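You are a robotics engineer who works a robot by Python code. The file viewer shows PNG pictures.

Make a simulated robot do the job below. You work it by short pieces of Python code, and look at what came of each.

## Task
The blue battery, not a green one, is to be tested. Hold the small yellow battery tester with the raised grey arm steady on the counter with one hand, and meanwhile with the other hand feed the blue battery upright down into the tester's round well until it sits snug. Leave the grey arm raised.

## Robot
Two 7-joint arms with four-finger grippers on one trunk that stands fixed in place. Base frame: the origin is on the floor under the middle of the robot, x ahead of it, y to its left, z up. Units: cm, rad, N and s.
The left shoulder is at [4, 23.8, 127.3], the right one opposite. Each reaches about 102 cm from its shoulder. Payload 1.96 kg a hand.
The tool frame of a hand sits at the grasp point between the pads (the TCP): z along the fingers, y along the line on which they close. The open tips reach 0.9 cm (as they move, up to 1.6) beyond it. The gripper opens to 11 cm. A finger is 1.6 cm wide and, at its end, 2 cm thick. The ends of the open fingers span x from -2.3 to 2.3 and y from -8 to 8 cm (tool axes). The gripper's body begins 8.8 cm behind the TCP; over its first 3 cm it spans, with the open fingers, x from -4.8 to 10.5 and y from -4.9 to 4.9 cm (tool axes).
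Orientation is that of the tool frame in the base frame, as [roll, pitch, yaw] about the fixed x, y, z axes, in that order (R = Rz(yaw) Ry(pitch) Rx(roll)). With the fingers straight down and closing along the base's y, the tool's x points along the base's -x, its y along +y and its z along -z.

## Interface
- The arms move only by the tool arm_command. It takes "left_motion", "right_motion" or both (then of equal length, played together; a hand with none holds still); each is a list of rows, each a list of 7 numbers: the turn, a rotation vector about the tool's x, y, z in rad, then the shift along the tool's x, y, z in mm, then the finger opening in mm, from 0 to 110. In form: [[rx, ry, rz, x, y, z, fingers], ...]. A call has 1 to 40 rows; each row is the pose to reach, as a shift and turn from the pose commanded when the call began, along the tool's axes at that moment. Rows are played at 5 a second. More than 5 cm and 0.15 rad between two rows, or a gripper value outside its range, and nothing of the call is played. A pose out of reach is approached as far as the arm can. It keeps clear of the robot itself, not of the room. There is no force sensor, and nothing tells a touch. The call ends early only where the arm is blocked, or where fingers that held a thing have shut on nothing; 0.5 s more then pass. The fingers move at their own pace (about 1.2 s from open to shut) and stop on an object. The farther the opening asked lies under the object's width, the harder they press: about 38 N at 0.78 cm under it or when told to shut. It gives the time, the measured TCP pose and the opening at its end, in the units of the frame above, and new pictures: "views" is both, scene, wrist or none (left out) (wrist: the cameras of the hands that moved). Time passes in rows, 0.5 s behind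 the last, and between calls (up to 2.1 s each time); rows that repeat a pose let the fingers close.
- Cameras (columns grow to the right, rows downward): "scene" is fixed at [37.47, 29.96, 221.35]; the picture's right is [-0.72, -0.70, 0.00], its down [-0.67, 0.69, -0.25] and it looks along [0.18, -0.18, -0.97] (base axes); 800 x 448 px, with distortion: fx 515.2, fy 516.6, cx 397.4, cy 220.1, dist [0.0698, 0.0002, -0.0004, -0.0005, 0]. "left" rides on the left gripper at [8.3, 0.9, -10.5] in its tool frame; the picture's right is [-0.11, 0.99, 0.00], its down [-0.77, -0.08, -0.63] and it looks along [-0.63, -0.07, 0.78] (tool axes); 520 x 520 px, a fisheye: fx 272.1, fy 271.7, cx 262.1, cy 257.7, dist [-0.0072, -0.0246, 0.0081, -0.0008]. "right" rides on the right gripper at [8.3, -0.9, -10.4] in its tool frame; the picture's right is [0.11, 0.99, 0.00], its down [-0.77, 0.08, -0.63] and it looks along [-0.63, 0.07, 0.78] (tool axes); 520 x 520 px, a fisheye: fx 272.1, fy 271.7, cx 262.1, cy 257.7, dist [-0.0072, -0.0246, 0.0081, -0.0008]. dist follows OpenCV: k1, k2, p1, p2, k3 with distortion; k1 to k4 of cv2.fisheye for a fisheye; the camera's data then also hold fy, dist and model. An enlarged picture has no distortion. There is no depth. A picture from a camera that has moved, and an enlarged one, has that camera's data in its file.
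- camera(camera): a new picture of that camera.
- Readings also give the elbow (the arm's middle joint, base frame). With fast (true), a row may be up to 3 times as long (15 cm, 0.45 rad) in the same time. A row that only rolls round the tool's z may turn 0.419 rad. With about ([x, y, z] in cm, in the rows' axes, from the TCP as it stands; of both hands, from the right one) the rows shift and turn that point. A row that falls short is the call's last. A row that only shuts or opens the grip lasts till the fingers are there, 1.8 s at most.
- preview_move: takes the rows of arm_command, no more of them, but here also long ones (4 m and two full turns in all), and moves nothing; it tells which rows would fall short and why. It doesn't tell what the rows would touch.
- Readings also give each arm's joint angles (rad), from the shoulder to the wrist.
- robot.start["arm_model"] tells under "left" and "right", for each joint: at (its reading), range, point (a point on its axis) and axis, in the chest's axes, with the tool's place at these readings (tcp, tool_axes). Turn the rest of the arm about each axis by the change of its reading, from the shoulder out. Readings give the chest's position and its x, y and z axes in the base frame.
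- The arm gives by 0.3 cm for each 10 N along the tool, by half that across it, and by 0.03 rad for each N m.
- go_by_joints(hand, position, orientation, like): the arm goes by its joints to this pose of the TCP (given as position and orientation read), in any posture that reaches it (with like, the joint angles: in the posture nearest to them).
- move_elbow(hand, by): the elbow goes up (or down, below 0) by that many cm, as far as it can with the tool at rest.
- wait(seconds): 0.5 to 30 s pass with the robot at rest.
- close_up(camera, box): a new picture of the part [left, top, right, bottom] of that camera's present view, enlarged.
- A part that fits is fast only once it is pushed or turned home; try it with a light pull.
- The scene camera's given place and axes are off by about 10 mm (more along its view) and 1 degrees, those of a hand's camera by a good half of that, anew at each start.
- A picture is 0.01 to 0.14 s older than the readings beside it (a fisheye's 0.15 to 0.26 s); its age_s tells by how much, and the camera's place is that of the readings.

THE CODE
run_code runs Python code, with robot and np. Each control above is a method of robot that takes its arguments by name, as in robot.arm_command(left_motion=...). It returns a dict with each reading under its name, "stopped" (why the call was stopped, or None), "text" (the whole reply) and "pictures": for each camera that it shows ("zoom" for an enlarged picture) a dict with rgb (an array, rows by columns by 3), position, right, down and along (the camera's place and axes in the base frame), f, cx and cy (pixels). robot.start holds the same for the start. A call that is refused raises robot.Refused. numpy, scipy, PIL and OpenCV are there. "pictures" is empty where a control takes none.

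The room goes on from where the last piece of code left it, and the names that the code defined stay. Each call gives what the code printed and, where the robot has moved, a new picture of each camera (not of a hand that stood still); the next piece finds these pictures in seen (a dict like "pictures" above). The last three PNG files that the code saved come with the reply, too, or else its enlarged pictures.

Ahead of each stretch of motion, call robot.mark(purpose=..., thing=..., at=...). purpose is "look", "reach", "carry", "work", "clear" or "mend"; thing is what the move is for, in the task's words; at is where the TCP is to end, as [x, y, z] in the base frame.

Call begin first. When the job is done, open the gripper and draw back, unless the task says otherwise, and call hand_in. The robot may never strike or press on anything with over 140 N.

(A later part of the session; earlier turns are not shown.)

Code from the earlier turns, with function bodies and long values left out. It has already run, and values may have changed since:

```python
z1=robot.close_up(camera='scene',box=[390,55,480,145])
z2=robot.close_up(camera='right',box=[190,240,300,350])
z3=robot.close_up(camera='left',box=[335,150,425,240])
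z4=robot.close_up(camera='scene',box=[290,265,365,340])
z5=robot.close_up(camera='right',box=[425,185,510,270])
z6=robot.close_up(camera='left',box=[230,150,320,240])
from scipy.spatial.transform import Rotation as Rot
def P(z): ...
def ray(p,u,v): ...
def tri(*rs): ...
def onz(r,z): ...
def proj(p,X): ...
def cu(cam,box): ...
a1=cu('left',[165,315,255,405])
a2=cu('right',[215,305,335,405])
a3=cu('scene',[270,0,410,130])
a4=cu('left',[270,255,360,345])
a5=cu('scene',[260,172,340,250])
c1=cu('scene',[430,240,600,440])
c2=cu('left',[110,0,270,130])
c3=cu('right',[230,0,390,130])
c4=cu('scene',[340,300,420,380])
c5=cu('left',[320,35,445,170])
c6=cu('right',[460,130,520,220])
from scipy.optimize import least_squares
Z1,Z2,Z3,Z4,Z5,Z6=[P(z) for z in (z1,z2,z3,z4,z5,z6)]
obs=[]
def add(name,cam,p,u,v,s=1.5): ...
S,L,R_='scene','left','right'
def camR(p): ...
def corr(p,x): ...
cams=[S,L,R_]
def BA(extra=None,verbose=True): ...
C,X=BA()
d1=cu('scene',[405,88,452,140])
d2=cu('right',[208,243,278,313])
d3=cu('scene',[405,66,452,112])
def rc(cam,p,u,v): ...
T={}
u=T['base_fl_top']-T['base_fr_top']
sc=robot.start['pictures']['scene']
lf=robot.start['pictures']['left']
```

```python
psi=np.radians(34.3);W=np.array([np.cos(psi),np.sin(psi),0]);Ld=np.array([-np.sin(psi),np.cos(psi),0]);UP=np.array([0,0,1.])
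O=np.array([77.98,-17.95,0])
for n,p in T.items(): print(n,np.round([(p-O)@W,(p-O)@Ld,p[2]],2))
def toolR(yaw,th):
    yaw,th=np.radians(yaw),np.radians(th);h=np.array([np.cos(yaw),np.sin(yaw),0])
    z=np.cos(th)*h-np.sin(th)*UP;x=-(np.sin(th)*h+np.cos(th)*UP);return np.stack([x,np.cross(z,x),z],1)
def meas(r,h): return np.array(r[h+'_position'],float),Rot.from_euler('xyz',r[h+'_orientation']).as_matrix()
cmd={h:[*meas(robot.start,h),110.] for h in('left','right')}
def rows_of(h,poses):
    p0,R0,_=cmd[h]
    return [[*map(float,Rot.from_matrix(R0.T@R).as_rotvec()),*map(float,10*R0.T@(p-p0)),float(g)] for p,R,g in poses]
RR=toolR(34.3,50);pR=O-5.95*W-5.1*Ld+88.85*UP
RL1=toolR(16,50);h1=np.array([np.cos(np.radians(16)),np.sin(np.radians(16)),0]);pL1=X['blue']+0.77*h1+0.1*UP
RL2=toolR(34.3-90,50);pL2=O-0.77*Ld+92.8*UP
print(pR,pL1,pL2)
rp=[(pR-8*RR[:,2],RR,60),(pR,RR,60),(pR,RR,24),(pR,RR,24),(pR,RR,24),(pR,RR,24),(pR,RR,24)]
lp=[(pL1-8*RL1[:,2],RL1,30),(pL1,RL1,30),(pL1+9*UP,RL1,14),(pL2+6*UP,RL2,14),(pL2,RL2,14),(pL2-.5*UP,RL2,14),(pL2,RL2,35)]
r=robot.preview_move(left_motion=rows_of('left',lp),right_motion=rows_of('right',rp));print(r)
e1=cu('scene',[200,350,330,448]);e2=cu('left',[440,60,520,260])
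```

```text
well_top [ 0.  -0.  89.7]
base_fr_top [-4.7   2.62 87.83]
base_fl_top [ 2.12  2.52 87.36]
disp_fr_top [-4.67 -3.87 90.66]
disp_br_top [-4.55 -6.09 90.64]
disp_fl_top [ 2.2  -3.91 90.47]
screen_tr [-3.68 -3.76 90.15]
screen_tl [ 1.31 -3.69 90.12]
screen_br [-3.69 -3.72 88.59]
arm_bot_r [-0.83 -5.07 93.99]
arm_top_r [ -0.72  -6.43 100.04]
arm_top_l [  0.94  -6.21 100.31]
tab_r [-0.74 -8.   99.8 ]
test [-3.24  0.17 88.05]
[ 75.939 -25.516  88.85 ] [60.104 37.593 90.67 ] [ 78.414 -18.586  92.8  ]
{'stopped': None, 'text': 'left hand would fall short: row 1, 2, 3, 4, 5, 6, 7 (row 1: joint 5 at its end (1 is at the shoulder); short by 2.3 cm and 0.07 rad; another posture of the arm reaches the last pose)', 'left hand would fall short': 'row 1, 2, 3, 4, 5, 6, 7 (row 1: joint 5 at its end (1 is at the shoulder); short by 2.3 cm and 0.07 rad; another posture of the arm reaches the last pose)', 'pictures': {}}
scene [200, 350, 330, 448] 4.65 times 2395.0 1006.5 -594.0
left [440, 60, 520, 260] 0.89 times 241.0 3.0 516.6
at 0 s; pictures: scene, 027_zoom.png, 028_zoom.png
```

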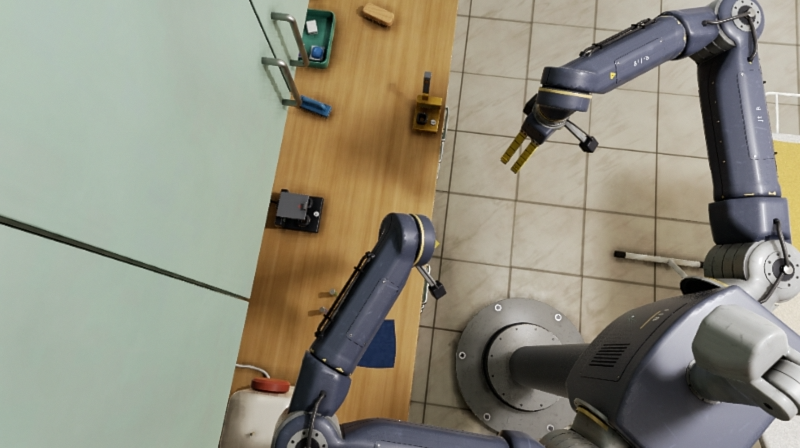

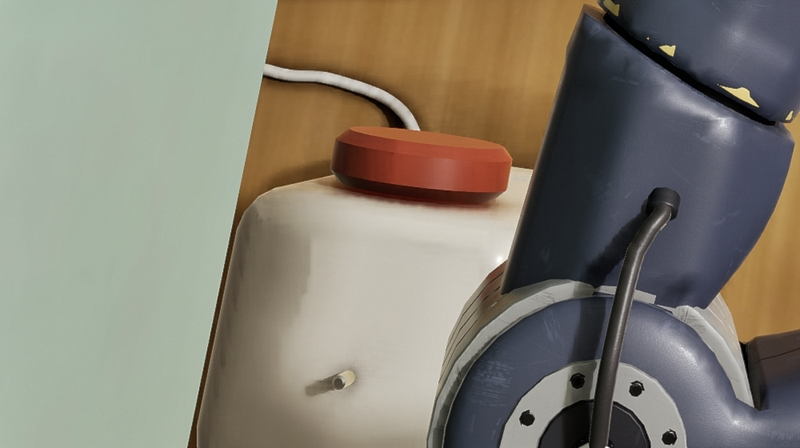

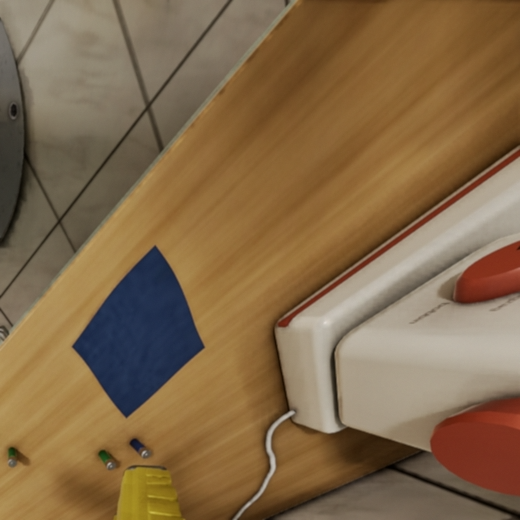

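```python
e3=cu('left',[470,110,520,210])
AM=robot.start['arm_model'];CH=np.array([0,0,127.3])
def fk(h,q):
    m=AM[h];R=np.eye(3);t=np.zeros(3);pts=[]
    for i in range(7):
        a=np.array(m['axis'][i]);p=np.array(m['point'][i]);pts.append(R@p+t+CH)
        Ri=Rot.from_rotvec(a/np.linalg.norm(a)*(q[i]-m['at'][i])).as_matrix()
        t=t+R@(p-Ri@p);R=R@Ri
    return R@np.array(m['tcp'])+t+CH,R@np.array(m['tool_axes']).T,np.array(pts)
def ik(h,p,R,q0,ez):
    def f(q):
        a,b,pts=fk(h,q);return np.r_[a-p,30*Rot.from_matrix(R.T@b).as_rotvec(),0.3*(pts[3,2]-ez),1e-3*(q-q0)]
    s=least_squares(f,q0);return s.x,np.abs(s.fun[:7]).max()
def track(h,poses,q,n=8):
    p0,R0,pts=fk(h,q);e0=pts[3,2];out=[]
    for p,R,ez in poses:
        rv=Rot.from_matrix(R0.T@R).as_rotvec()
        for s in np.linspace(0,1,n+1)[1:]:
            q,e=ik(h,p0+s*(p-p0),R0@Rot.from_rotvec(s*rv).as_matrix(),q,e0+s*(ez-e0))
        pts=fk(h,q)[2];print('  q',np.round(q,2),'err %.2f'%e,'elbow',np.round(pts[3],1),'wrist',np.round(pts[5],1));p0,R0,e0=p,R,ez
    return q
qL=np.array(AM['left']['at']);qR=np.array(AM['right']['at'])
for ez in (135,125,115,105):
    print('L ez',ez);track('left',[(pL1,RL1,ez),(pL2,RL2,min(max(ez,110),125))],qL)
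for ez in (130,120,110):
    print('R ez',ez);track('right',[(pR,RR,ez)],qR)
print('wheel',tri(rc(S,e1,425,135),rc(L,e2,515,455)))
```

```text
left [470, 110, 520, 210] 1.00 times 271.3 -62.0 581.5
L ez 135
  q [ 1.89  0.75 -2.67  2.05 -3.02  1.09 -1.22] err 0.00 elbow [ 36.5  53.  135. ] wrist [ 46.   33.5 108.1]
  q [ 1.57 -0.15 -2.26  0.83 -0.97  0.46 -3.55] err 0.00 elbow [ 47.4  14.8 125. ] wrist [ 70.2  -6.5 110.2]
L ez 125
  q [ 1.55  0.99 -2.11  2.05 -3.02  1.31 -1.72] err 0.00 elbow [ 30.5  59.3 125. ] wrist [ 46.   33.6 108.1]
  q [ 1.57 -0.15 -2.26  0.83 -0.97  0.46 -3.55] err 0.00 elbow [ 47.4  14.8 125. ] wrist [ 70.2  -6.5 110.2]
L ez 115
  q [ 1.04  1.05 -1.43  2.05 -3.1   1.51 -2.11] err 0.00 elbow [ 25.7  60.5 115. ] wrist [ 46.   33.6 108.1]
  q [ 1.28 -0.06 -1.47  0.83 -2.02  0.89 -3.5 ] err 0.00 elbow [ 46.2  17.9 115. ] wrist [ 70.2  -6.5 110.2]
L ez 105
  q [ 0.59  0.93 -0.82  2.05 -3.24  1.7  -2.5 ] err 0.00 elbow [ 21.7  57.9 105. ] wrist [ 46.   33.6 108.1]
  q [ 1.13 -0.11 -1.05  0.83 -2.43  1.12 -3.67] err 0.00 elbow [ 44.1  16.2 110. ] wrist [ 70.2  -6.5 110.2]
R ez 130
  q [ 1.71  0.58 -2.48  1.42 -1.67  0.1  -2.73] err 0.00 elbow [ 42.1 -46.4 130. ] wrist [ 63.8 -33.8 106.3]
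R ez 120
  q [ 1.38  0.75 -1.83  1.42 -1.95  0.55 -3.06] err 0.00 elbow [ 37.7 -51.7 120. ] wrist [ 63.8 -33.8 106.3]
R ez 110
  q [ 1.02  0.74 -1.19  1.42 -2.24  0.94 -3.35] err 0.00 elbow [ 34.3 -51.2 110. ] wrist [ 63.8 -33.8 106.3]
wheel (array([ 53.395,  53.649, 108.136]), array([0.332, 0.332]))
at 0 s; pictures: 030_zoom.png
```

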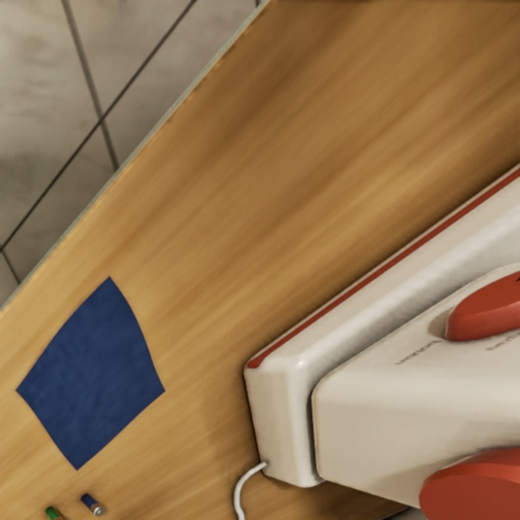

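```python
def quiet(h,poses,q,n=5):
    p0,R0,pts=fk(h,q);e0=pts[3,2]
    for p,R,ez in poses:
        rv=Rot.from_matrix(R0.T@R).as_rotvec()
        for s in np.linspace(0,1,n+1)[1:]:
            q,e=ik(h,p0+s*(p-p0),R0@Rot.from_rotvec(s*rv).as_matrix(),q,e0+s*(ez-e0))
        p0,R0,e0=p,R,ez
    return q,e
for th in (55,60,65):
    for yaw in (0,16,35,60):
        for ez in (132,122):
            q,e=quiet('left',[(pL1,toolR(yaw,th),ez)],qL);print('pick',th,yaw,ez,np.round(q,2),round(e,2))
    for yaw in (-55.7,-40,-25,-10,10,34):
        for ez in (122,116):
            q,e=quiet('left',[(O+92.7*UP+[np.cos(np.radians(yaw)),np.sin(np.radians(yaw)),0],toolR(yaw,th),ez)],qL);print('ins',th,yaw,ez,np.round(q,2),round(e,2))
```

```text
pick 55 0 132 [ 1.84  0.94 -2.49  2.   -2.81  0.85 -1.7 ] 0.0
pick 55 0 122 [ 1.37  1.1  -1.83  2.   -2.77  1.1  -2.17] 0.0
pick 55 16 132 [ 1.81  0.87 -2.46  2.02 -2.83  1.1  -1.51] 0.0
pick 55 16 122 [ 1.4   1.03 -1.86  2.02 -2.89  1.36 -1.94] 0.0
pick 55 35 132 [ 1.79  0.77 -2.43  1.98 -2.76  1.33 -1.33] 0.0
pick 55 35 122 [ 1.42  0.93 -1.88  1.98 -2.95  1.64 -1.73] 0.0
pick 55 60 132 [ 1.77  0.65 -2.39  1.86 -2.57  1.53 -1.13] 0.0
pick 55 60 122 [ 1.44  0.8  -1.88  1.86 -2.91  1.93 -1.52] 0.0
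ins 55 -55.7 122 [ 1.48 -0.15 -2.    0.72 -1.36  0.73 -3.54] 0.0
ins 55 -55.7 116 [ 1.3  -0.12 -1.46  0.72 -2.02  1.   -3.59] 0.0
ins 55 -40 122 [ 1.48 -0.14 -1.96  0.82 -1.81  0.76 -2.94] 0.0
ins 55 -40 116 [ 1.3  -0.12 -1.5   0.82 -2.28  1.02 -3.1 ] 0.0
ins 55 -25 122 [ 1.48 -0.18 -1.95  0.83 -2.08  0.88 -2.55] 0.0
ins 55 -25 116 [ 1.3  -0.15 -1.52  0.83 -2.51  1.12 -2.75] 0.0
ins 55 -10 122 [ 1.48 -0.25 -1.98  0.77 -2.2   1.03 -2.29] 0.0
ins 55 -10 116 [ 1.3  -0.22 -1.51  0.77 -2.69  1.26 -2.51] 0.0
ins 55 10 122 [ 1.49 -0.42 -2.22  0.52 -2.01  1.15 -2.1 ] 0.0
ins 55 10 116 [ 1.27 -0.38 -1.38  0.52 -2.94  1.43 -2.35] 0.0
ins 55 34 122 [ 1.46 -0.64 -3.22  0.25 -0.99  1.24 -1.98] 1.59
ins 55 34 116 [ 1.2  -0.61 -0.21  0.23 -4.19  1.52 -2.25] 1.59
pick 60 0 132 [ 1.83  0.94 -2.45  1.97 -2.6   0.84 -1.88] 0.0
pick 60 0 122 [ 1.37  1.09 -1.79  1.97 -2.63  1.15 -2.3 ] 0.0
pick 60 16 132 [ 1.81  0.88 -2.42  1.98 -2.66  1.06 -1.64] 0.0
pick 60 16 122 [ 1.39  1.03 -1.81  1.98 -2.76  1.36 -2.04] 0.0
pick 60 35 132 [ 1.79  0.79 -2.39  1.95 -2.62  1.27 -1.42] 0.0
pick 60 35 122 [ 1.41  0.94 -1.83  1.95 -2.82  1.6  -1.8 ] 0.0
pick 60 60 132 [ 1.77  0.69 -2.36  1.85 -2.48  1.47 -1.18] 0.0
pick 60 60 122 [ 1.43  0.83 -1.84  1.85 -2.81  1.86 -1.54] 0.0
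ins 60 -55.7 122 [ 1.48 -0.22 -2.03  0.58 -1.32  0.87 -3.65] 0.0
ins 60 -55.7 116 [ 1.28 -0.2  -1.31  0.58 -2.18  1.17 -3.71] 0.0
ins 60 -40 122 [ 1.48 -0.2  -1.96  0.69 -1.71  0.88 -3.12] 0.0
ins 60 -40 116 [ 1.29 -0.18 -1.4   0.69 -2.33  1.15 -3.26] 0.0
ins 60 -25 122 [ 1.47 -0.23 -1.95  0.71 -1.94  0.96 -2.74] 0.0
ins 60 -25 116 [ 1.29 -0.21 -1.42  0.71 -2.51  1.22 -2.92] 0.0
ins 60 -10 122 [ 1.48 -0.29 -1.99  0.65 -2.03  1.07 -2.47] 0.0
ins 60 -10 116 [ 1.28 -0.27 -1.39  0.65 -2.7   1.33 -2.68] 0.0
ins 60 10 122 [ 1.52 -0.6  -3.17  0.33 -0.75  1.01 -2.38] 0.01
ins 60 10 116 [ 1.18 -0.53 -0.42  0.33 -3.75  1.43 -2.67] 0.0
ins 60 34 122 [ 1.47 -0.63 -3.21  0.24 -0.89  1.26 -2.06] 1.79
ins 60 34 116 [ 1.22 -0.6  -0.2   0.24 -4.1   1.54 -2.31] 1.8
pick 65 0 132 [ 1.82  0.93 -2.4   1.92 -2.41  0.86 -2.05] 0.0
pick 65 0 122 [ 1.37  1.07 -1.75  1.92 -2.52  1.21 -2.41] 0.0
pick 65 16 132 [ 1.81  0.88 -2.38  1.93 -2.48  1.04 -1.78] 0.0
pick 65 16 122 [ 1.39  1.02 -1.77  1.93 -2.63  1.38 -2.14] 0.0
pick 65 35 132 [ 1.79  0.81 -2.36  1.91 -2.48  1.22 -1.52] 0.0
pick 65 35 122 [ 1.41  0.95 -1.79  1.91 -2.7   1.58 -1.87] 0.0
pick 65 60 132 [ 1.77  0.72 -2.34  1.82 -2.38  1.4  -1.25] 0.0
pick 65 60 122 [ 1.43  0.85 -1.8   1.82 -2.7   1.8  -1.58] 0.0
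ins 65 -55.7 122 [ 1.5  -0.36 -2.44  0.35 -0.83  0.99 -3.88] 0.0
ins 65 -55.7 116 [ 1.21 -0.42 -0.29  0.35 -3.21  1.43 -4.07] 0.0
ins 65 -40 122 [ 1.48 -0.29 -2.03  0.51 -1.53  0.99 -3.32] 0.0
ins 65 -40 116 [ 1.26 -0.28 -1.15  0.51 -2.54  1.31 -3.46] 0.0
ins 65 -25 122 [ 1.48 -0.31 -2.02  0.53 -1.73  1.04 -2.95] 0.0
ins 65 -25 116 [ 1.26 -0.3  -1.19  0.53 -2.66  1.34 -3.14] 0.0
ins 65 -10 122 [ 1.48 -0.38 -2.13  0.45 -1.72  1.09 -2.69] 0.0
ins 65 -10 116 [ 1.24 -0.38 -1.03  0.45 -2.95  1.41 -2.93] 0.0
ins 65 10 122 [ 1.5  -0.58 -3.19  0.27 -0.65  1.1  -2.51] 0.53
ins 65 10 116 [ 1.21 -0.55 -0.19  0.3  -3.88  1.46 -2.75] 0.57
ins 65 34 122 [ 1.48 -0.61 -3.21  0.22 -0.79  1.28 -2.14] 2.04
ins 65 34 116 [ 1.23 -0.58 -0.18  0.24 -4.03  1.57 -2.36] 2.06
at 0 s; pictures: none, as the robot has not moved
```

```python
def hd(y): return np.array([np.cos(np.radians(y)),np.sin(np.radians(y)),0])
for th in (53,55,57,59):
  for y1 in (16,40):
    for y2 in (-46,-41,-36):
        A=toolR(y1,th);B=toolR(y2,th);pa=X['blue']+0.75*hd(y1);pb=O+0.75*hd(y2)+92.6*UP
        lp=[(pa-8*A[:,2],A,30),(pa,A,30),(pa+9*UP,A,14),(pb+5*UP,B,14),(pb,B,14),(pb-.5*UP,B,14),(pb,B,30)]
        r=robot.preview_move(left_motion=rows_of('left',lp),right_motion=rows_of('right',rp));print(th,y1,y2,r['text'])
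for n,a,b in [('post_fr_bot',(d3,(394,335)),(d2,(193,369))),('post_fl_bot',(d3,(336,329)),(d2,(221,402))),('post_fr_top',(d3,(398,291)),(d2,(182,443)))]:
    p,e=tri(rc(S,a[0],*a[1]),rc(R_,b[0],*b[1]));print(n,np.round([(p-O)@W,(p-O)@Ld,p[2]],2),e)
```

```text
53 16 -46 left hand would fall short: row 2, 4, 5, 6, 7 (row 2: joint 3, 5 at its end (1 is at the shoulder); short by 6.0 cm and 0.017 rad; another posture of the arm reaches the last pose)
53 16 -41 left hand would fall short: row 2 (row 2: joint 3, 5 at its end (1 is at the shoulder); short by 6.0 cm and 0.017 rad; another posture of the arm reaches the last pose)
53 16 -36 left hand would fall short: row 2 (row 2: joint 3, 5 at its end (1 is at the shoulder); short by 6.0 cm and 0.017 rad; another posture of the arm reaches the last pose)
53 40 -46 left hand would fall short: row 4, 5, 6, 7 (row 4: joint 7 at its end (1 is at the shoulder); short by 0.5 cm and 0.017 rad; another posture of the arm reaches the last pose)
53 40 -41 every row is in reach
53 40 -36 every row is in reach
55 16 -46 left hand would fall short: row 4, 5, 6, 7 (row 4: joint 7 at its end (1 is at the shoulder); short by 1.5 cm and 0.035 rad; another posture of the arm reaches the last pose)
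55 16 -41 every row is in reach
55 16 -36 every row is in reach
55 40 -46 left hand would fall short: row 4, 5, 6, 7 (row 4: joint 7 at its end (1 is at the shoulder); short by 1.2 cm and 0.035 rad; another posture of the arm reaches the last pose)
55 40 -41 every row is in reach
55 40 -36 every row is in reach
57 16 -46 left hand would fall short: row 4, 5, 6, 7 (row 4: joint 7 at its end (1 is at the shoulder); short by 2.4 cm and 0.052 rad; another posture of the arm reaches the last pose)
57 16 -41 every row is in reach
57 16 -36 every row is in reach
57 40 -46 left hand would fall short: row 4, 5, 6, 7 (row 4: joint 7 at its end (1 is at the shoulder); short by 2.0 cm and 0.052 rad; another posture of the arm reaches the last pose)
57 40 -41 every row is in reach
57 40 -36 every row is in reach
59 16 -46 left hand would fall short: row 4, 5, 6, 7 (row 4: joint 7 at its end (1 is at the shoulder); short by 3.3 cm and 0.07 rad; another posture of the arm reaches the last pose)
59 16 -41 left hand would fall short: row 4, 5, 6, 7 (row 4: joint 7 at its end (1 is at the shoulder); short by 1.0 cm and 0.017 rad; another posture of the arm reaches the last pose)
59 16 -36 every row is in reach
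59 40 -46 left hand would fall short: row 4, 5, 6, 7 (row 4: joint 7 at its end (1 is at the shoulder); short by 3.0 cm and 0.07 rad; another posture of the arm reaches the last pose)
59 40 -41 left hand would fall short: row 4, 5, 6, 7 (row 4: joint 7 at its end (1 is at the shoulder); short by 0.9 cm and 0.017 rad; another posture of the arm reaches the last pose)
59 40 -36 every row is in reach
post_fr_bot [-0.83 -4.51 91.04] [0.021 0.021]
post_fl_bot [ 0.8  -4.56 90.88] [0.04 0.04]
post_fr_top [-0.82 -4.57 93.62] [0.042 0.042]
at 0 s; pictures: scene
```

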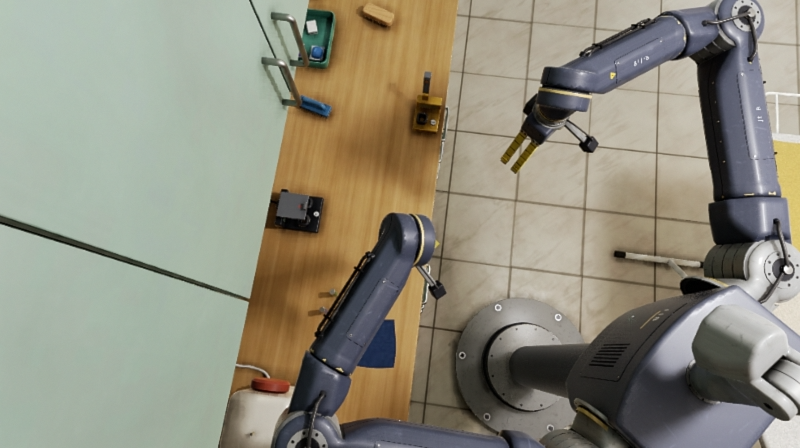

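```python
last={}
def ease(n): 
    s=np.linspace(0,1,n+1)[1:];return 0.5-0.5*np.cos(np.pi*s)
def line(h,p,R,g,n,bulge=None):
    p0,R0,g0=cmd[h];rv=Rot.from_matrix(R0.T@R).as_rotvec()
    return [(p0+s*(p-p0)+(0 if bulge is None else 4*s*(1-s)*np.array(bulge)),R0@Rot.from_rotvec(s*rv).as_matrix(),g0+s*(g-g0)) for s in ease(n)]
def play(h,poses,check=True):
    rows=rows_of(h,poses)
    if check:
        t=robot.preview_move(**{h+'_motion':rows})['text']
        if 'every row is in reach' not in t: print('NOT PLAYED',t);return None
    r=robot.arm_command(**{h+'_motion':rows})
    cmd[h]=[np.array(poses[-1][0]),poses[-1][1],poses[-1][2]];last['r']=r
    p,R=meas(r,h)
    print(r['text']);print('stopped',r['stopped'],'pos err',p-cmd[h][0],'rot err',Rot.from_matrix(cmd[h][1].T@R).as_rotvec())
    return r
pR=O-5.95*W-5.0*Ld+89.0*UP
pre=pR-7*RR[:,2]
robot.mark(purpose='reach',thing='yellow battery tester',at=[float(v) for v in pR])
r=play('right',line('right',pre,RR,44,13))
```

```text
time_s: 3.4
left_position: [49.72, 17.45, 114.66]
left_orientation: [-3.139, 0.0, -3.141]
left_finger_gap: 11.0
left_joint angles: [1.826, 0.709, -1.621, 2.046, -1.972, 1.93, -2.431]
left_elbow: [38.6, 50.41, 136.11]
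right_position: [72.3, -27.9, 94.38]
right_orientation: [3.139, 0.699, -2.544]
right_finger_gap: 4.4
right_joint angles: [1.48, 0.881, -1.847, 1.616, -2.004, 0.63, -3.014]
right_elbow: [34.48, -56.03, 123.67]
right joints allow a turn about the tool's z of: [6.283, -0.524]
chest position: [0.03, 0.01, 127.32]
chest axes: [[1.0, 0.0, 0.0], [0.0, 1.0, 0.0], [0.0, 0.0, 1.0]]
stopped None pos err [0.135 0.069 0.018] rot err [-0.002 -0.001  0.001]
at 3 s; pictures: scene, right
```

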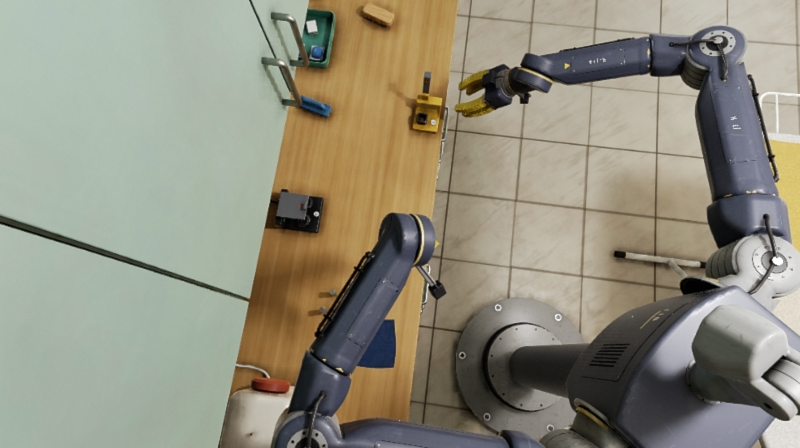

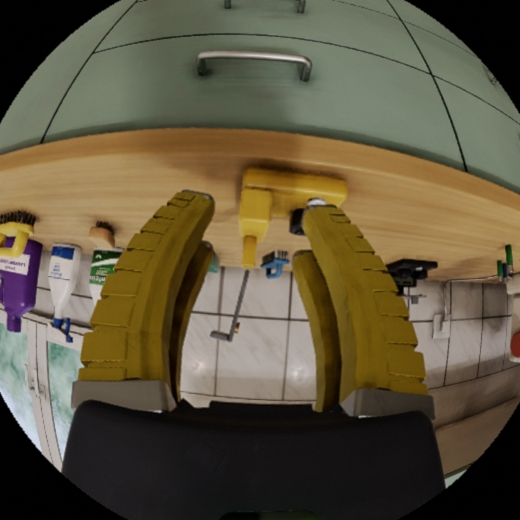

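```python
sR1=dict(seen);poseR1=meas(r,'right')
f1=cu('scene',[445,58,535,128]);f2=cu('right',[170,145,360,335]);f3=cu('right',[228,155,356,283])
```

```text
scene [445, 58, 535, 128] 6.47 times 3332.2 -194.9 1037.7
right [170, 145, 360, 335] 2.45 times 666.8 251.0 312.3
right [228, 155, 356, 283] 3.72 times 1011.3 134.6 421.2
at 3 s; pictures: 059_zoom.png, 060_zoom.png, 061_zoom.png
```

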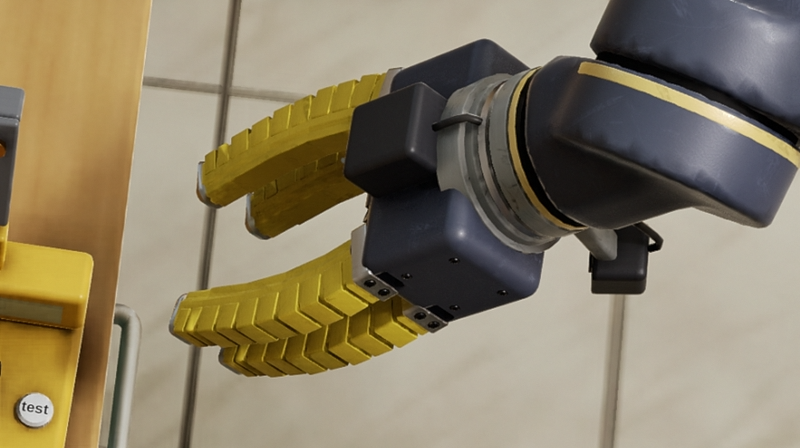

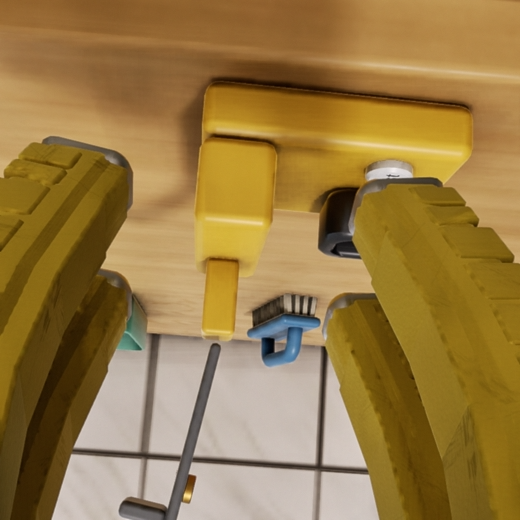

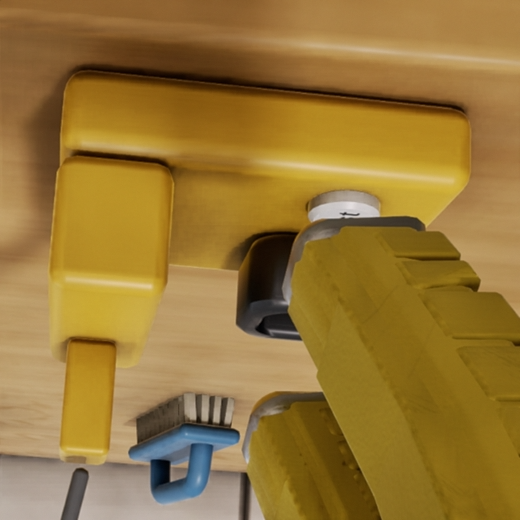

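```python
def on_tool(cam,p,uv,pose,x):
    o,d=rc(cam,p,*uv);o=pose[1].T@(o-pose[0]);d=pose[1].T@d;return o+d*(x-o[0])/d[0]
print('near +y finger, camera-side face')
for uv in [(441,184),(430,178),(375,179),(362,190),(380,195),(420,262),(460,335),(490,410),(510,500),(462,200),(490,228),(518,262)]: print(uv,on_tool(R_,f2,uv,poseR1,2.3))
print('near +y finger, far edge of inner face')
for uv in [(358,190),(354,215),(354,240),(372,285),(395,340),(415,400),(430,460),(440,515)]: print(uv,on_tool(R_,f2,uv,poseR1,0.7))
print('near -y finger far edge')
for uv in [(132,175),(131,205),(100,268),(60,330),(35,390),(22,450)]: print(uv,on_tool(R_,f2,uv,poseR1,0.7))
print('near -y cam face')
for uv in [(45,138),(122,155),(131,170)]: print(uv,on_tool(R_,f2,uv,poseR1,2.3))
print('far fingers')
for uv,x in [((128,283),-.7),((131,315),-2.3),((328,303),-.7),((325,340),-2.3)]: print(uv,on_tool(R_,f2,uv,poseR1,x))
def tl(p): return np.round([(p-O)@W,(p-O)@Ld,p[2]],2)
def on_w(r_,w):
    o,d=r_;return o+d*(w-(o-O)@W)/(d@W)
for n,a,b in [('disp_fr',(d2,(138,262)),(f3,(165,287))),('disp_br',(d2,(69,294)),(f3,(51,280))),('base_fr',(d2,(353,103)),(f3,(468,180))),('post_fr_top',(d2,(182,443)),(f3,(108,455))),('contact',(Z2,(186,415)),(f2,(193,489)))]:
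    p,e=tri(rc(R_,a[0],*a[1]),rc(R_,b[0],*b[1]));print(n,tl(p),e)
for uv in [(53,220),(171,225),(62,110),(470,150),(80,72),(455,110),(120,158)]: print(uv,tl(on_w(rc(R_,f3,*uv),-4.7)))
for n,a,b in [('far+y tip',(183,296),(326,335)),('far-y tip',(207,205),(131,312))]:
    p,e=tri(rc(S,f1,*a),rc(R_,f2,*b));print(n,poseR1[1].T@(p-poseR1[0]),e)
```

```text
near +y finger, camera-side face
(441, 184) [2.3   3.91  1.384]
(430, 178) [2.3   3.726 1.605]
(375, 179) [2.3   2.512 1.311]
(362, 190) [2.3   2.17  0.788]
(380, 195) [2.3   2.511 0.656]
(420, 262) [ 2.3    2.852 -1.576]
(460, 335) [ 2.3    3.077 -3.434]
(490, 410) [ 2.3    3.101 -4.929]
(510, 500) [ 2.3    2.927 -6.334]
(462, 200) [2.3   4.2   0.784]
(490, 228) [ 2.3    4.486 -0.209]
(518, 262) [ 2.3    4.676 -1.293]
near +y finger, far edge of inner face
(358, 190) [0.7   2.838 3.806]
(354, 215) [0.7   2.579 2.567]
(354, 240) [0.7   2.44  1.482]
(372, 285) [ 0.7    2.601 -0.145]
(395, 340) [ 0.7    2.784 -1.791]
(415, 400) [ 0.7    2.86  -3.277]
(430, 460) [ 0.7    2.843 -4.513]
(440, 515) [ 0.7    2.775 -5.476]
near -y finger far edge
(132, 175) [ 0.7   -2.674  3.44 ]
(131, 205) [ 0.7   -2.516  2.068]
(100, 268) [ 0.7   -2.787 -0.375]
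(60, 330) [ 0.7   -3.148 -2.25 ]
(35, 390) [ 0.7   -3.225 -3.675]
(22, 450) [ 0.7   -3.126 -4.833]
near -y cam face
(45, 138) [ 2.3   -4.165  1.649]
(122, 155) [ 2.3   -2.583  1.25 ]
(131, 170) [ 2.3   -2.331  0.672]
far fingers
(128, 283) [-0.7   -2.45   1.056]
(131, 315) [-2.3   -2.491  1.859]
(328, 303) [-0.7    2.07   0.952]
(325, 340) [-2.3    2.349  1.513]
disp_fr [-4.71 -3.85 90.8 ] [0.087 0.087]
disp_br [-4.63 -6.09 90.84] [0.097 0.097]
base_fr [-4.49  2.48 87.71] [0.135 0.135]
post_fr_top [-0.88 -4.58 93.7 ] [0.012 0.012]
contact [ 0.07 -5.59 99.08] [0.044 0.044]
(53, 220) [-4.7  -6.22 89.69]
(171, 225) [-4.7  -3.87 89.55]
(62, 110) [-4.7  -6.23 87.32]
(470, 150) [-4.7   2.32 87.26]
(80, 72) [-4.7  -5.93 86.44]
(455, 110) [-4.7   1.99 86.38]
(120, 158) [-4.7  -4.99 88.23]
far+y tip [-1.554  2.219  0.868] [0.047 0.047]
far-y tip [-1.183 -2.229  0.727] [0.12 0.12]
at 3 s; pictures: none, as the robot has not moved
```

```python
from scipy.spatial import cKDTree
def boxpts(a,b,d=0.2):
    g=np.stack(np.meshgrid(*[np.linspace(x,y,max(2,int((y-x)/d)+1)) for x,y in zip(a,b)],indexing='ij'),-1).reshape(-1,3)
    return g[(np.isclose(g,a)|np.isclose(g,b)).any(1)]
def fingers(g):
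    prof=np.array([(2.2,-8.8),(2.95,-5),(3.05,-3.5),(2.96,-2),(2.6,-.3),(2.2,.65),(2.5,1.2),(3.9,1.6),(4.3,.8),(4.6,-.2),(4.8,-1.3),(5.2,-4),(4.9,-8.8)])
    pp=np.vstack([np.linspace(a,b,max(2,int(np.linalg.norm(a-b)/.2))) for a,b in zip(prof[:-1],prof[1:])])
    pp[:,0]+=(g-4.4)/2*((pp[:,1]+8.8)/9.4)**1.7
    return np.array([(sx*x,sy*y,z) for sx in(1,-1) for sy in(1,-1) for x in np.linspace(.7,2.3,8) for y,z in pp])
body=np.vstack([boxpts((-2.8,-4.9,-14),(2.8,4.9,-8.8),.4),boxpts((-4.8,-1.8,-13),(-2.8,1.8,-8.8),.4),boxpts((6.5,-2.5,-13),(10.5,2.5,-8.8),.4)])
def TW(q): return O+q[:,:1]*W+q[:,1:2]*Ld+q[:,2:]*UP
parts={'base':TW(boxpts((-4.8,-6.25,85.6),(2.3,2.6,87.9))),'block':TW(boxpts((-4.8,-6.25,87.9),(2.3,-3.75,90.9))),'post':TW(boxpts((-.85,-5.7,90.9),(.85,-4.45,94))),'arm':TW(boxpts((-.85,-8,94),(.85,-5,100.4))),'well':TW(boxpts((-1.4,-1.4,87.9),(1.4,1.4,89.8))),'btn':TW(boxpts((-3.95,-.6,87.9),(-2.5,.85,88.3)))}
def dist(a,b): return round(cKDTree(a).query(b)[0].min(),2)
def cloud(p,R,g): return np.vstack([fingers(g),body])@R.T+p
for thR,w0,z0 in [(50,-5.95,89),(50,-5.5,89.6),(55,-5.3,89.7),(45,-5.7,89.4)]:
    Rr=toolR(34.3,thR);pr=O+w0*W-5.0*Ld+z0*UP
    print('R',thR,w0,z0,{k:dist(v,cloud(pr,Rr,4.0)) for k,v in parts.items()})
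    for y2 in (-55,-41,-36):
        Rl=toolR(y2,56);pl=O+1.0*hd(y2)+92.7*UP
        print('   L',y2,[ (g,dist(cloud(pl,Rl,g),cloud(pr,Rr,2.2))) for g in(1.3,2.6)],{k:dist(v,cloud(pl,Rl,1.3)) for k,v in parts.items()})
```

```text
R 50 -5.95 89 {'base': np.float64(0.34), 'block': np.float64(0.75), 'post': np.float64(3.3), 'arm': np.float64(4.82), 'well': np.float64(1.76), 'btn': np.float64(0.77)}
   L -55 [(1.3, np.float64(1.96)), (2.6, np.float64(1.39))] {'base': np.float64(2.19), 'block': np.float64(1.42), 'post': np.float64(0.83), 'arm': np.float64(1.74), 'well': np.float64(0.45), 'btn': np.float64(1.84)}
   L -41 [(1.3, np.float64(1.82)), (2.6, np.float64(1.24))] {'base': np.float64(2.19), 'block': np.float64(1.19), 'post': np.float64(0.32), 'arm': np.float64(1.49), 'well': np.float64(0.43), 'btn': np.float64(1.86)}
   L -36 [(1.3, np.float64(1.68)), (2.6, np.float64(1.15))] {'base': np.float64(2.19), 'block': np.float64(1.13), 'post': np.float64(0.2), 'arm': np.float64(1.28), 'well': np.float64(0.42), 'btn': np.float64(1.87)}
R 50 -5.5 89.6 {'base': np.float64(0.23), 'block': np.float64(0.75), 'post': np.float64(2.74), 'arm': np.float64(4.09), 'well': np.float64(1.31), 'btn': np.float64(0.9)}
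   L -55 [(1.3, np.float64(1.32)), (2.6, np.float64(0.75))] {'base': np.float64(2.19), 'block': np.float64(1.42), 'post': np.float64(0.83), 'arm': np.float64(1.74), 'well': np.float64(0.45), 'btn': np.float64(1.84)}
   L -41 [(1.3, np.float64(1.22)), (2.6, np.float64(0.66))] {'base': np.float64(2.19), 'block': np.float64(1.19), 'post': np.float64(0.32), 'arm': np.float64(1.49), 'well': np.float64(0.43), 'btn': np.float64(1.86)}
   L -36 [(1.3, np.float64(1.12)), (2.6, np.float64(0.6))] {'base': np.float64(2.19), 'block': np.float64(1.13), 'post': np.float64(0.2), 'arm': np.float64(1.28), 'well': np.float64(0.42), 'btn': np.float64(1.87)}
R 55 -5.3 89.7 {'base': np.float64(0.2), 'block': np.float64(0.75), 'post': np.float64(2.57), 'arm': np.float64(3.81), 'well': np.float64(1.1), 'btn': np.float64(0.89)}
   L -55 [(1.3, np.float64(1.06)), (2.6, np.float64(0.52))] {'base': np.float64(2.19), 'block': np.float64(1.42), 'post': np.float64(0.83), 'arm': np.float64(1.74), 'well': np.float64(0.45), 'btn': np.float64(1.84)}
   L -41 [(1.3, np.float64(0.94)), (2.6, np.float64(0.41))] {'base': np.float64(2.19), 'block': np.float64(1.19), 'post': np.float64(0.32), 'arm': np.float64(1.49), 'well': np.float64(0.43), 'btn': np.float64(1.86)}
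   L -36 [(1.3, np.float64(0.84)), (2.6, np.float64(0.33))] {'base': np.float64(2.19), 'block': np.float64(1.13), 'post': np.float64(0.2), 'arm': np.float64(1.28), 'well': np.float64(0.42), 'btn': np.float64(1.87)}
R 45 -5.7 89.4 {'base': np.float64(0.29), 'block': np.float64(0.75), 'post': np.float64(2.94), 'arm': np.float64(4.38), 'well': np.float64(1.55), 'btn': np.float64(0.88)}
   L -55 [(1.3, np.float64(1.59)), (2.6, np.float64(1.0))] {'base': np.float64(2.19), 'block': np.float64(1.42), 'post': np.float64(0.83), 'arm': np.float64(1.74), 'well': np.float64(0.45), 'btn': np.float64(1.84)}
   L -41 [(1.3, np.float64(1.51)), (2.6, np.float64(0.93))] {'base': np.float64(2.19), 'block': np.float64(1.19), 'post': np.float64(0.32), 'arm': np.float64(1.49), 'well': np.float64(0.43), 'btn': np.float64(1.86)}
   L -36 [(1.3, np.float64(1.42)), (2.6, np.float64(0.87))] {'base': np.float64(2.19), 'block': np.float64(1.13), 'post': np.float64(0.2), 'arm': np.float64(1.28), 'well': np.float64(0.42), 'btn': np.float64(1.87)}
at 3 s; pictures: none, as the robot has not moved
```

```python
pR=O-5.8*W-5.0*Ld+89.4*UP
robot.mark(purpose='reach',thing='yellow battery tester',at=[float(v) for v in pR])
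r=play('right',line('right',pR,RR,38,6))
poseR2=meas(r,'right');print(tl(poseR2[0]))
g1=cu('scene',[400,75,475,140]);g2=cu('right',[160,150,380,370])
```

```text
time_s: 5.1
left_position: [49.72, 17.45, 114.66]
left_orientation: [-3.14, 0.0, -3.141]
left_finger_gap: 11.0
left_joint angles: [1.826, 0.709, -1.621, 2.046, -1.972, 1.93, -2.431]
left_elbow: [38.6, 50.41, 136.11]
right_position: [76.13, -25.35, 89.42]
right_orientation: [-3.137, 0.694, -2.54]
right_finger_gap: 3.89
right_joint angles: [1.463, 0.733, -1.953, 1.426, -1.897, 0.489, -3.012]
right_elbow: [38.34, -51.2, 122.3]
right joints allow a turn about the tool's z of: [6.283, -0.349]
chest position: [0.04, 0.01, 127.32]
chest axes: [[1.0, 0.0, -0.0001], [0.0, 1.0, 0.0], [0.0001, 0.0, 1.0]]
stopped None pos err [ 0.124 -0.001  0.02 ] rot err [ 0.003  0.004 -0.002]
[-5.7  -5.07 89.42]
scene [400, 75, 475, 140] 6.97 times 3592.5 121.2 1003.1
right [160, 150, 380, 370] 2.06 times 561.2 238.8 253.7
at 5 s; pictures: scene, right, 064_zoom.png, 065_zoom.png
```

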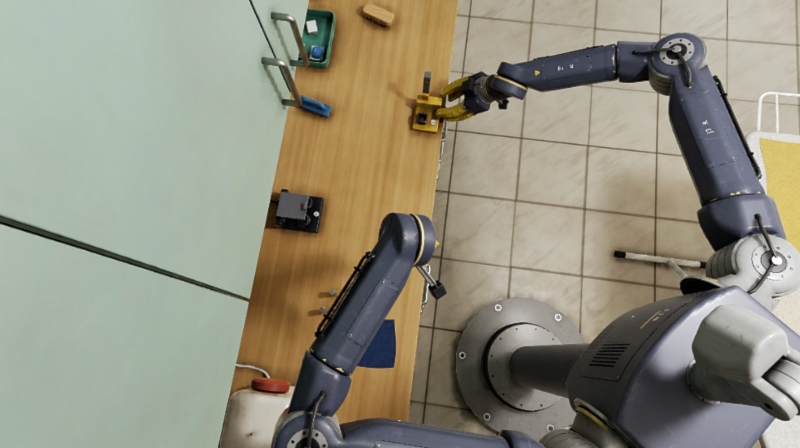

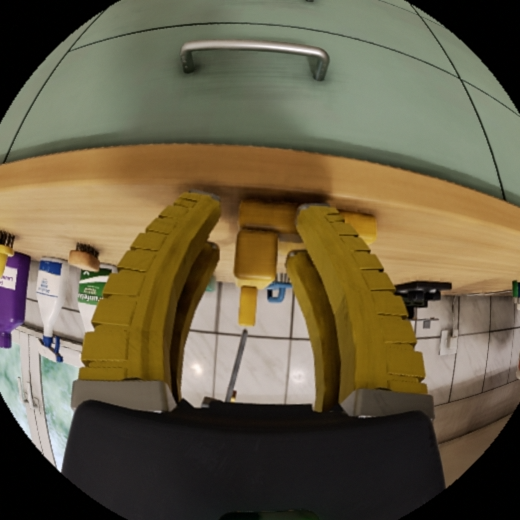

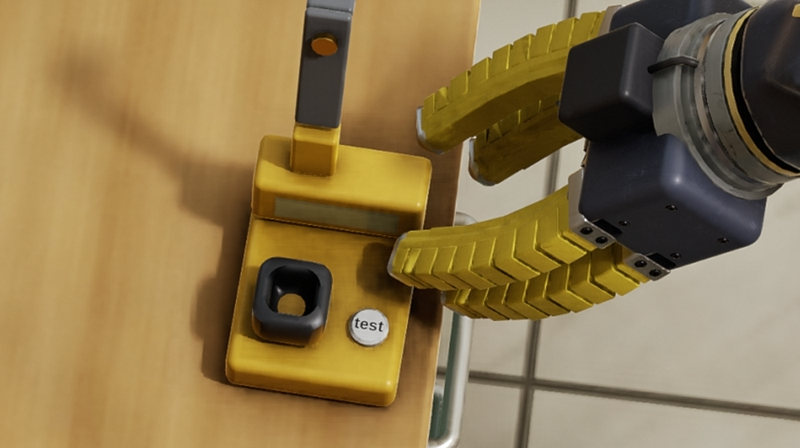

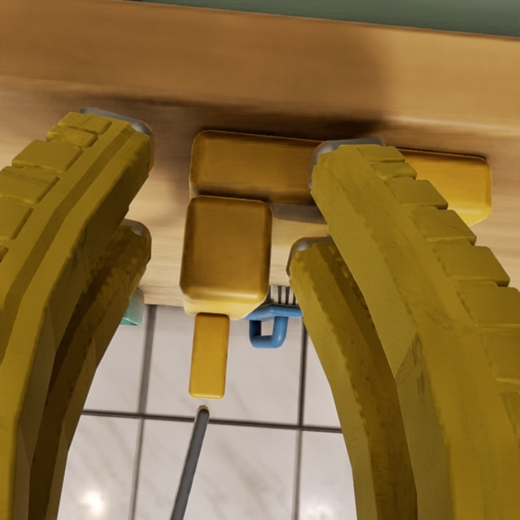

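```python
for n,uv,z in [('far back tip',(416,120),90),('far front tip',(387,266),90),('near back tip',(467,165),88),('near front tip',(440,298),88),('block side',(431,165),90.6),('block side2',(426,205),90.6),('base side',(408,320),87.6),('base side',(397,385),87.6),('base left',(227,355),87.6),('base left',(247,230),87.6),('well',(292,287),89.7)]:
    p=onz(rc(S,g1,*uv),z);print(n,tl(p),poseR2[1].T@(p-poseR2[0]))
for n,a,b in [('disp_fr',(f3,(165,287)),(g2,(268,285))),('disp_br',(f3,(51,280)),(g2,(182,282))),('post_fr_top',(f3,(108,460)),(g2,(223,397))),('block bot',(f3,(118,159)),(g2,(228,197)))]:
    p,e=tri(rc(R_,a[0],*a[1]),rc(R_,b[0],*b[1]));print(n,tl(p),e)
for uv in [(183,245),(271,248)]: print(uv,tl(on_w(rc(R_,g2,*uv),-4.55)))
```

```text
far back tip [-3.67 -8.03 90.  ] [-1.926 -2.96   0.862]
far front tip [-3.55 -1.52 90.  ] [-2.031  3.544  0.919]
near back tip [-5.99 -7.48 88.  ] [ 1.141 -2.407  0.909]
near front tip [-5.84 -1.49 88.  ] [1.009 3.582 0.991]
block side [-4.58 -5.86 90.6 ] [-1.614 -0.794 -0.188]
block side2 [-4.66 -4.1  90.6 ] [-1.556  0.962 -0.245]
base side [-4.72 -0.51 87.6 ] [0.405 4.566 2.01 ]
base side [-4.74  2.36 87.6 ] [0.412 7.433 1.991]
base left [ 2.19  2.27 87.6 ] [-4.916  7.345  6.425]
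base left [ 2.33 -3.28 87.6 ] [-5.015  1.799  6.532]
well [ 0.02 -0.11 89.7 ] [-4.59   4.955  3.432]
disp_fr [-2.46 -3.68 90.11] [0.006 0.006]
disp_br [-2.65 -6.22 90.25] [0.019 0.019]
post_fr_top [ 0.52 -4.54 93.62] [0.031 0.031]
block bot [-4.07 -5.08 87.97] [0.078 0.078]
(183, 245) [-4.55 -6.26 89.53]
(271, 248) [-4.55 -3.94 89.41]
at 5 s; pictures: none, as the robot has not moved
```

```python
pR2=pR+0.5*W
robot.mark(purpose='work',thing='yellow battery tester',at=[float(v) for v in pR2])
r=play('right',[(pR+0.3*W,RR,38),(pR2,RR,34),(pR2,RR,28),(pR2,RR,22),(pR2,RR,15)])
poseR3=meas(r,'right');print(tl(poseR3[0]))
g3=cu('scene',[400,75,475,140]);g4=cu('right',[160,150,380,370])
```

```text
time_s: 7.2
left_position: [49.7, 17.45, 114.67]
left_orientation: [-3.139, 0.0, -3.141]
left_finger_gap: 11.0
left_joint angles: [1.826, 0.709, -1.621, 2.046, -1.972, 1.93, -2.431]
left_elbow: [38.54, 50.13, 136.15]
right_position: [76.41, -24.98, 89.8]
right_orientation: [-3.139, 0.702, -2.539]
right_finger_gap: 2.31
right_joint angles: [1.48, 0.719, -1.981, 1.415, -1.871, 0.468, -3.007]
right_elbow: [38.61, -50.54, 122.71]
right joints allow a turn about the tool's z of: [6.283, 0.0]
chest position: [0.01, 0.01, 127.32]
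chest axes: [[1.0, 0.0, 0.0002], [0.0, 1.0, 0.0], [-0.0002, 0.0, 1.0]]
stopped None pos err [-0.009  0.087  0.4  ] rot err [ 0.    -0.004 -0.003]
[-5.26 -4.92 89.8 ]
scene [400, 75, 475, 140] 6.97 times 3592.5 121.2 1003.1
right [160, 150, 380, 370] 2.06 times 561.2 238.8 253.7
at 7 s; pictures: scene, right, 069_zoom.png, 070_zoom.png
```

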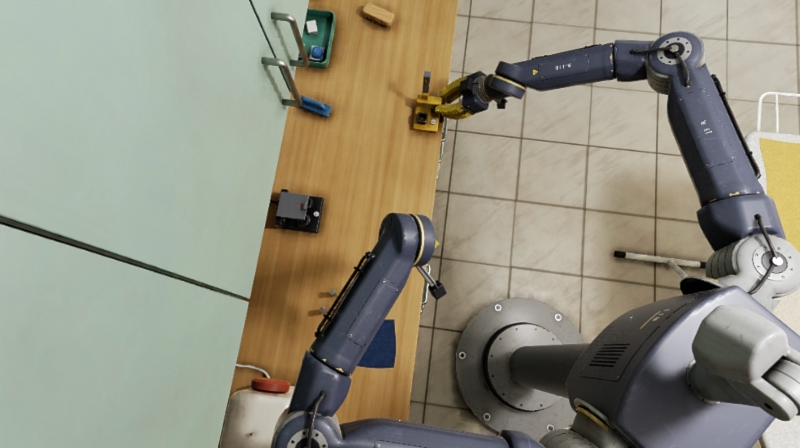

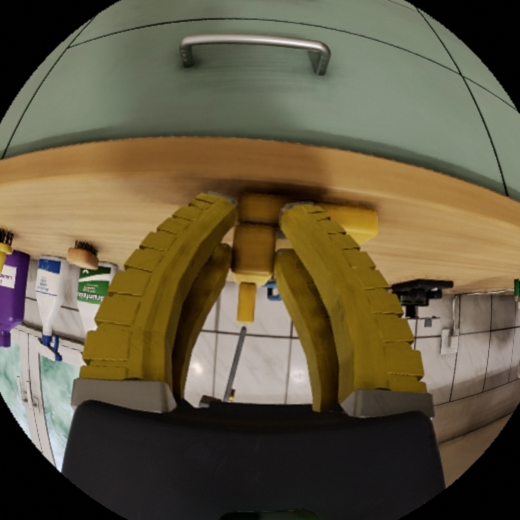

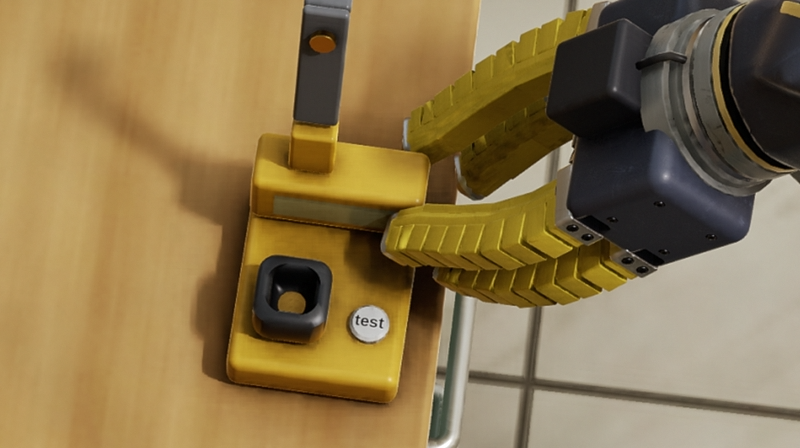

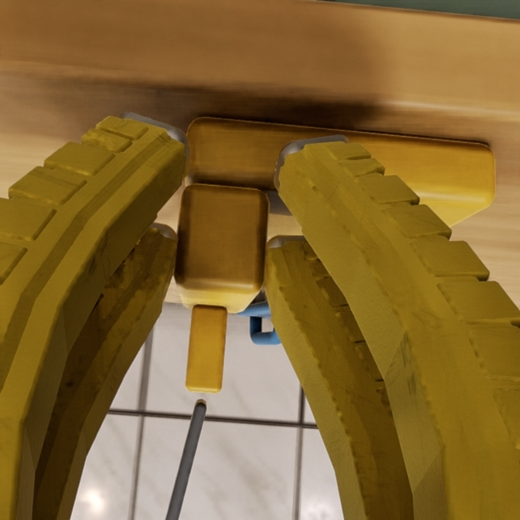

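```python
def cyl(c,z0,z1,r_=.72): 
    a=np.linspace(0,2*np.pi,20);return np.array([(c[0]+r_*np.cos(t),c[1]+r_*np.sin(t),z) for t in a for z in np.linspace(z0,z1,25)])
G1=cyl(X['g1'],85.6,90.57)
cpt=np.array([1.4,0,0.55])   # contact point in tool axes
for th in (50,52,54):
    for y1 in (16,30,45,55,65):
        A=toolR(y1,th);pa=X['blue']-1.05*UP-A@cpt
        d=min(dist(G1,cloud(pa-s*A[:,2],A,3.0)) for s in(0,1,2,3))
        out=[]
        for y2 in (-45,-42):
            B=toolR(y2,th);pb=O+91.9*UP-B@cpt
            lp=[(pa-7*A[:,2],A,30),(pa,A,30),(pa+9*UP,A,14),(pb+5*UP,B,14),(pb,B,14),(pb-.5*UP,B,14),(pb,B,28)]
            t=robot.preview_move(left_motion=rows_of('left',lp))['text'];out.append((y2,float(dist(parts['post'],cloud(pb,B,1.3))),t[:90]))
        print(th,y1,'green',d,out)
```

```text
50 16 green 0.38 [(-45, 0.77, 'left hand would fall short: row 1, 2, 3 (row 1: joint 3, 5 at its end (1 is at the shoulde'), (-42, 0.65, 'left hand would fall short: row 1, 2, 3 (row 1: joint 3, 5 at its end (1 is at the shoulde')]
50 30 green 0.07 [(-45, 0.77, 'left hand would fall short: row 2 (row 2: joint 3, 5 at its end (1 is at the shoulder); sh'), (-42, 0.65, 'left hand would fall short: row 2 (row 2: joint 3, 5 at its end (1 is at the shoulder); sh')]
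50 45 green 0.08 [(-45, 0.77, 'every row is in reach'), (-42, 0.65, 'every row is in reach')]
50 55 green 0.34 [(-45, 0.77, 'every row is in reach'), (-42, 0.65, 'every row is in reach')]
50 65 green 0.82 [(-45, 0.77, 'every row is in reach'), (-42, 0.65, 'every row is in reach')]
52 16 green 0.37 [(-45, 0.72, 'left hand would fall short: row 1, 2 (row 1: joint 3, 5 at its end (1 is at the shoulder);'), (-42, 0.59, 'left hand would fall short: row 1, 2 (row 1: joint 3, 5 at its end (1 is at the shoulder);')]
52 30 green 0.07 [(-45, 0.72, 'every row is in reach'), (-42, 0.59, 'every row is in reach')]
52 45 green 0.07 [(-45, 0.72, 'every row is in reach'), (-42, 0.59, 'every row is in reach')]
52 55 green 0.43 [(-45, 0.72, 'every row is in reach'), (-42, 0.59, 'every row is in reach')]
52 65 green 0.91 [(-45, 0.72, 'every row is in reach'), (-42, 0.59, 'every row is in reach')]
54 16 green 0.37 [(-45, 0.68, 'left hand would fall short: row 4, 5, 6, 7 (row 4: joint 7 at its end (1 is at the shoulde'), (-42, 0.54, 'every row is in reach')]
54 30 green 0.08 [(-45, 0.68, 'left hand would fall short: row 4, 5, 6, 7 (row 4: joint 7 at its end (1 is at the shoulde'), (-42, 0.54, 'every row is in reach')]
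54 45 green 0.12 [(-45, 0.68, 'left hand would fall short: row 4, 5, 6, 7 (row 4: joint 7 at its end (1 is at the shoulde'), (-42, 0.54, 'every row is in reach')]
54 55 green 0.5 [(-45, 0.68, 'left hand would fall short: row 4, 5, 6, 7 (row 4: joint 7 at its end (1 is at the shoulde'), (-42, 0.54, 'every row is in reach')]
54 65 green 1.01 [(-45, 0.68, 'left hand would fall short: row 4, 5, 6, 7 (row 4: joint 7 at its end (1 is at the shoulde'), (-42, 0.54, 'every row is in reach')]
at 7 s; pictures: scene
```

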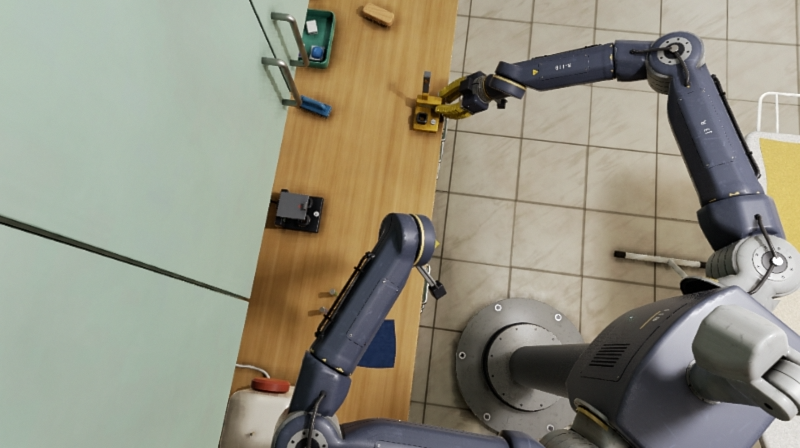

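```python
A=toolR(65,50);pa=X['blue']-1.05*UP-A@cpt
robot.mark(purpose='reach',thing='blue battery',at=[float(v) for v in pa])
r=play('left',line('left',pa-5.5*A[:,2],A,30,15))
poseL1=meas(r,'left')
h1=cu('left',[190,140,350,300]);h2=cu('scene',[290,265,365,340])
```

```text
time_s: 10.7
left_position: [58.22, 35.01, 95.18]
left_orientation: [3.137, 0.701, -2.013]
left_finger_gap: 3.17
left_joint angles: [1.67, 0.679, -2.135, 1.946, -2.793, 1.998, -1.297]
left_elbow: [40.09, 49.31, 129.14]
right_position: [76.42, -24.98, 89.8]
right_orientation: [-3.139, 0.704, -2.539]
right_finger_gap: 2.31
right_joint angles: [1.478, 0.721, -1.981, 1.415, -1.873, 0.464, -3.005]
right_elbow: [39.15, -50.79, 122.55]
left joints allow a turn about the tool's z of: [2.094, -4.363]
chest position: [0.01, 0.02, 127.32]
chest axes: [[1.0, 0.0, 0.0002], [0.0, 1.0, -0.0001], [-0.0002, 0.0001, 1.0]]
stopped None pos err [0.047 0.181 0.126] rot err [-0.001 -0.003  0.004]
left [190, 140, 350, 300] 2.93 times 797.4 232.2 387.7
scene [290, 265, 365, 340] 6.01 times 3097.1 818.5 -268.1
at 11 s; pictures: scene, left, 105_zoom.png, 106_zoom.png
```

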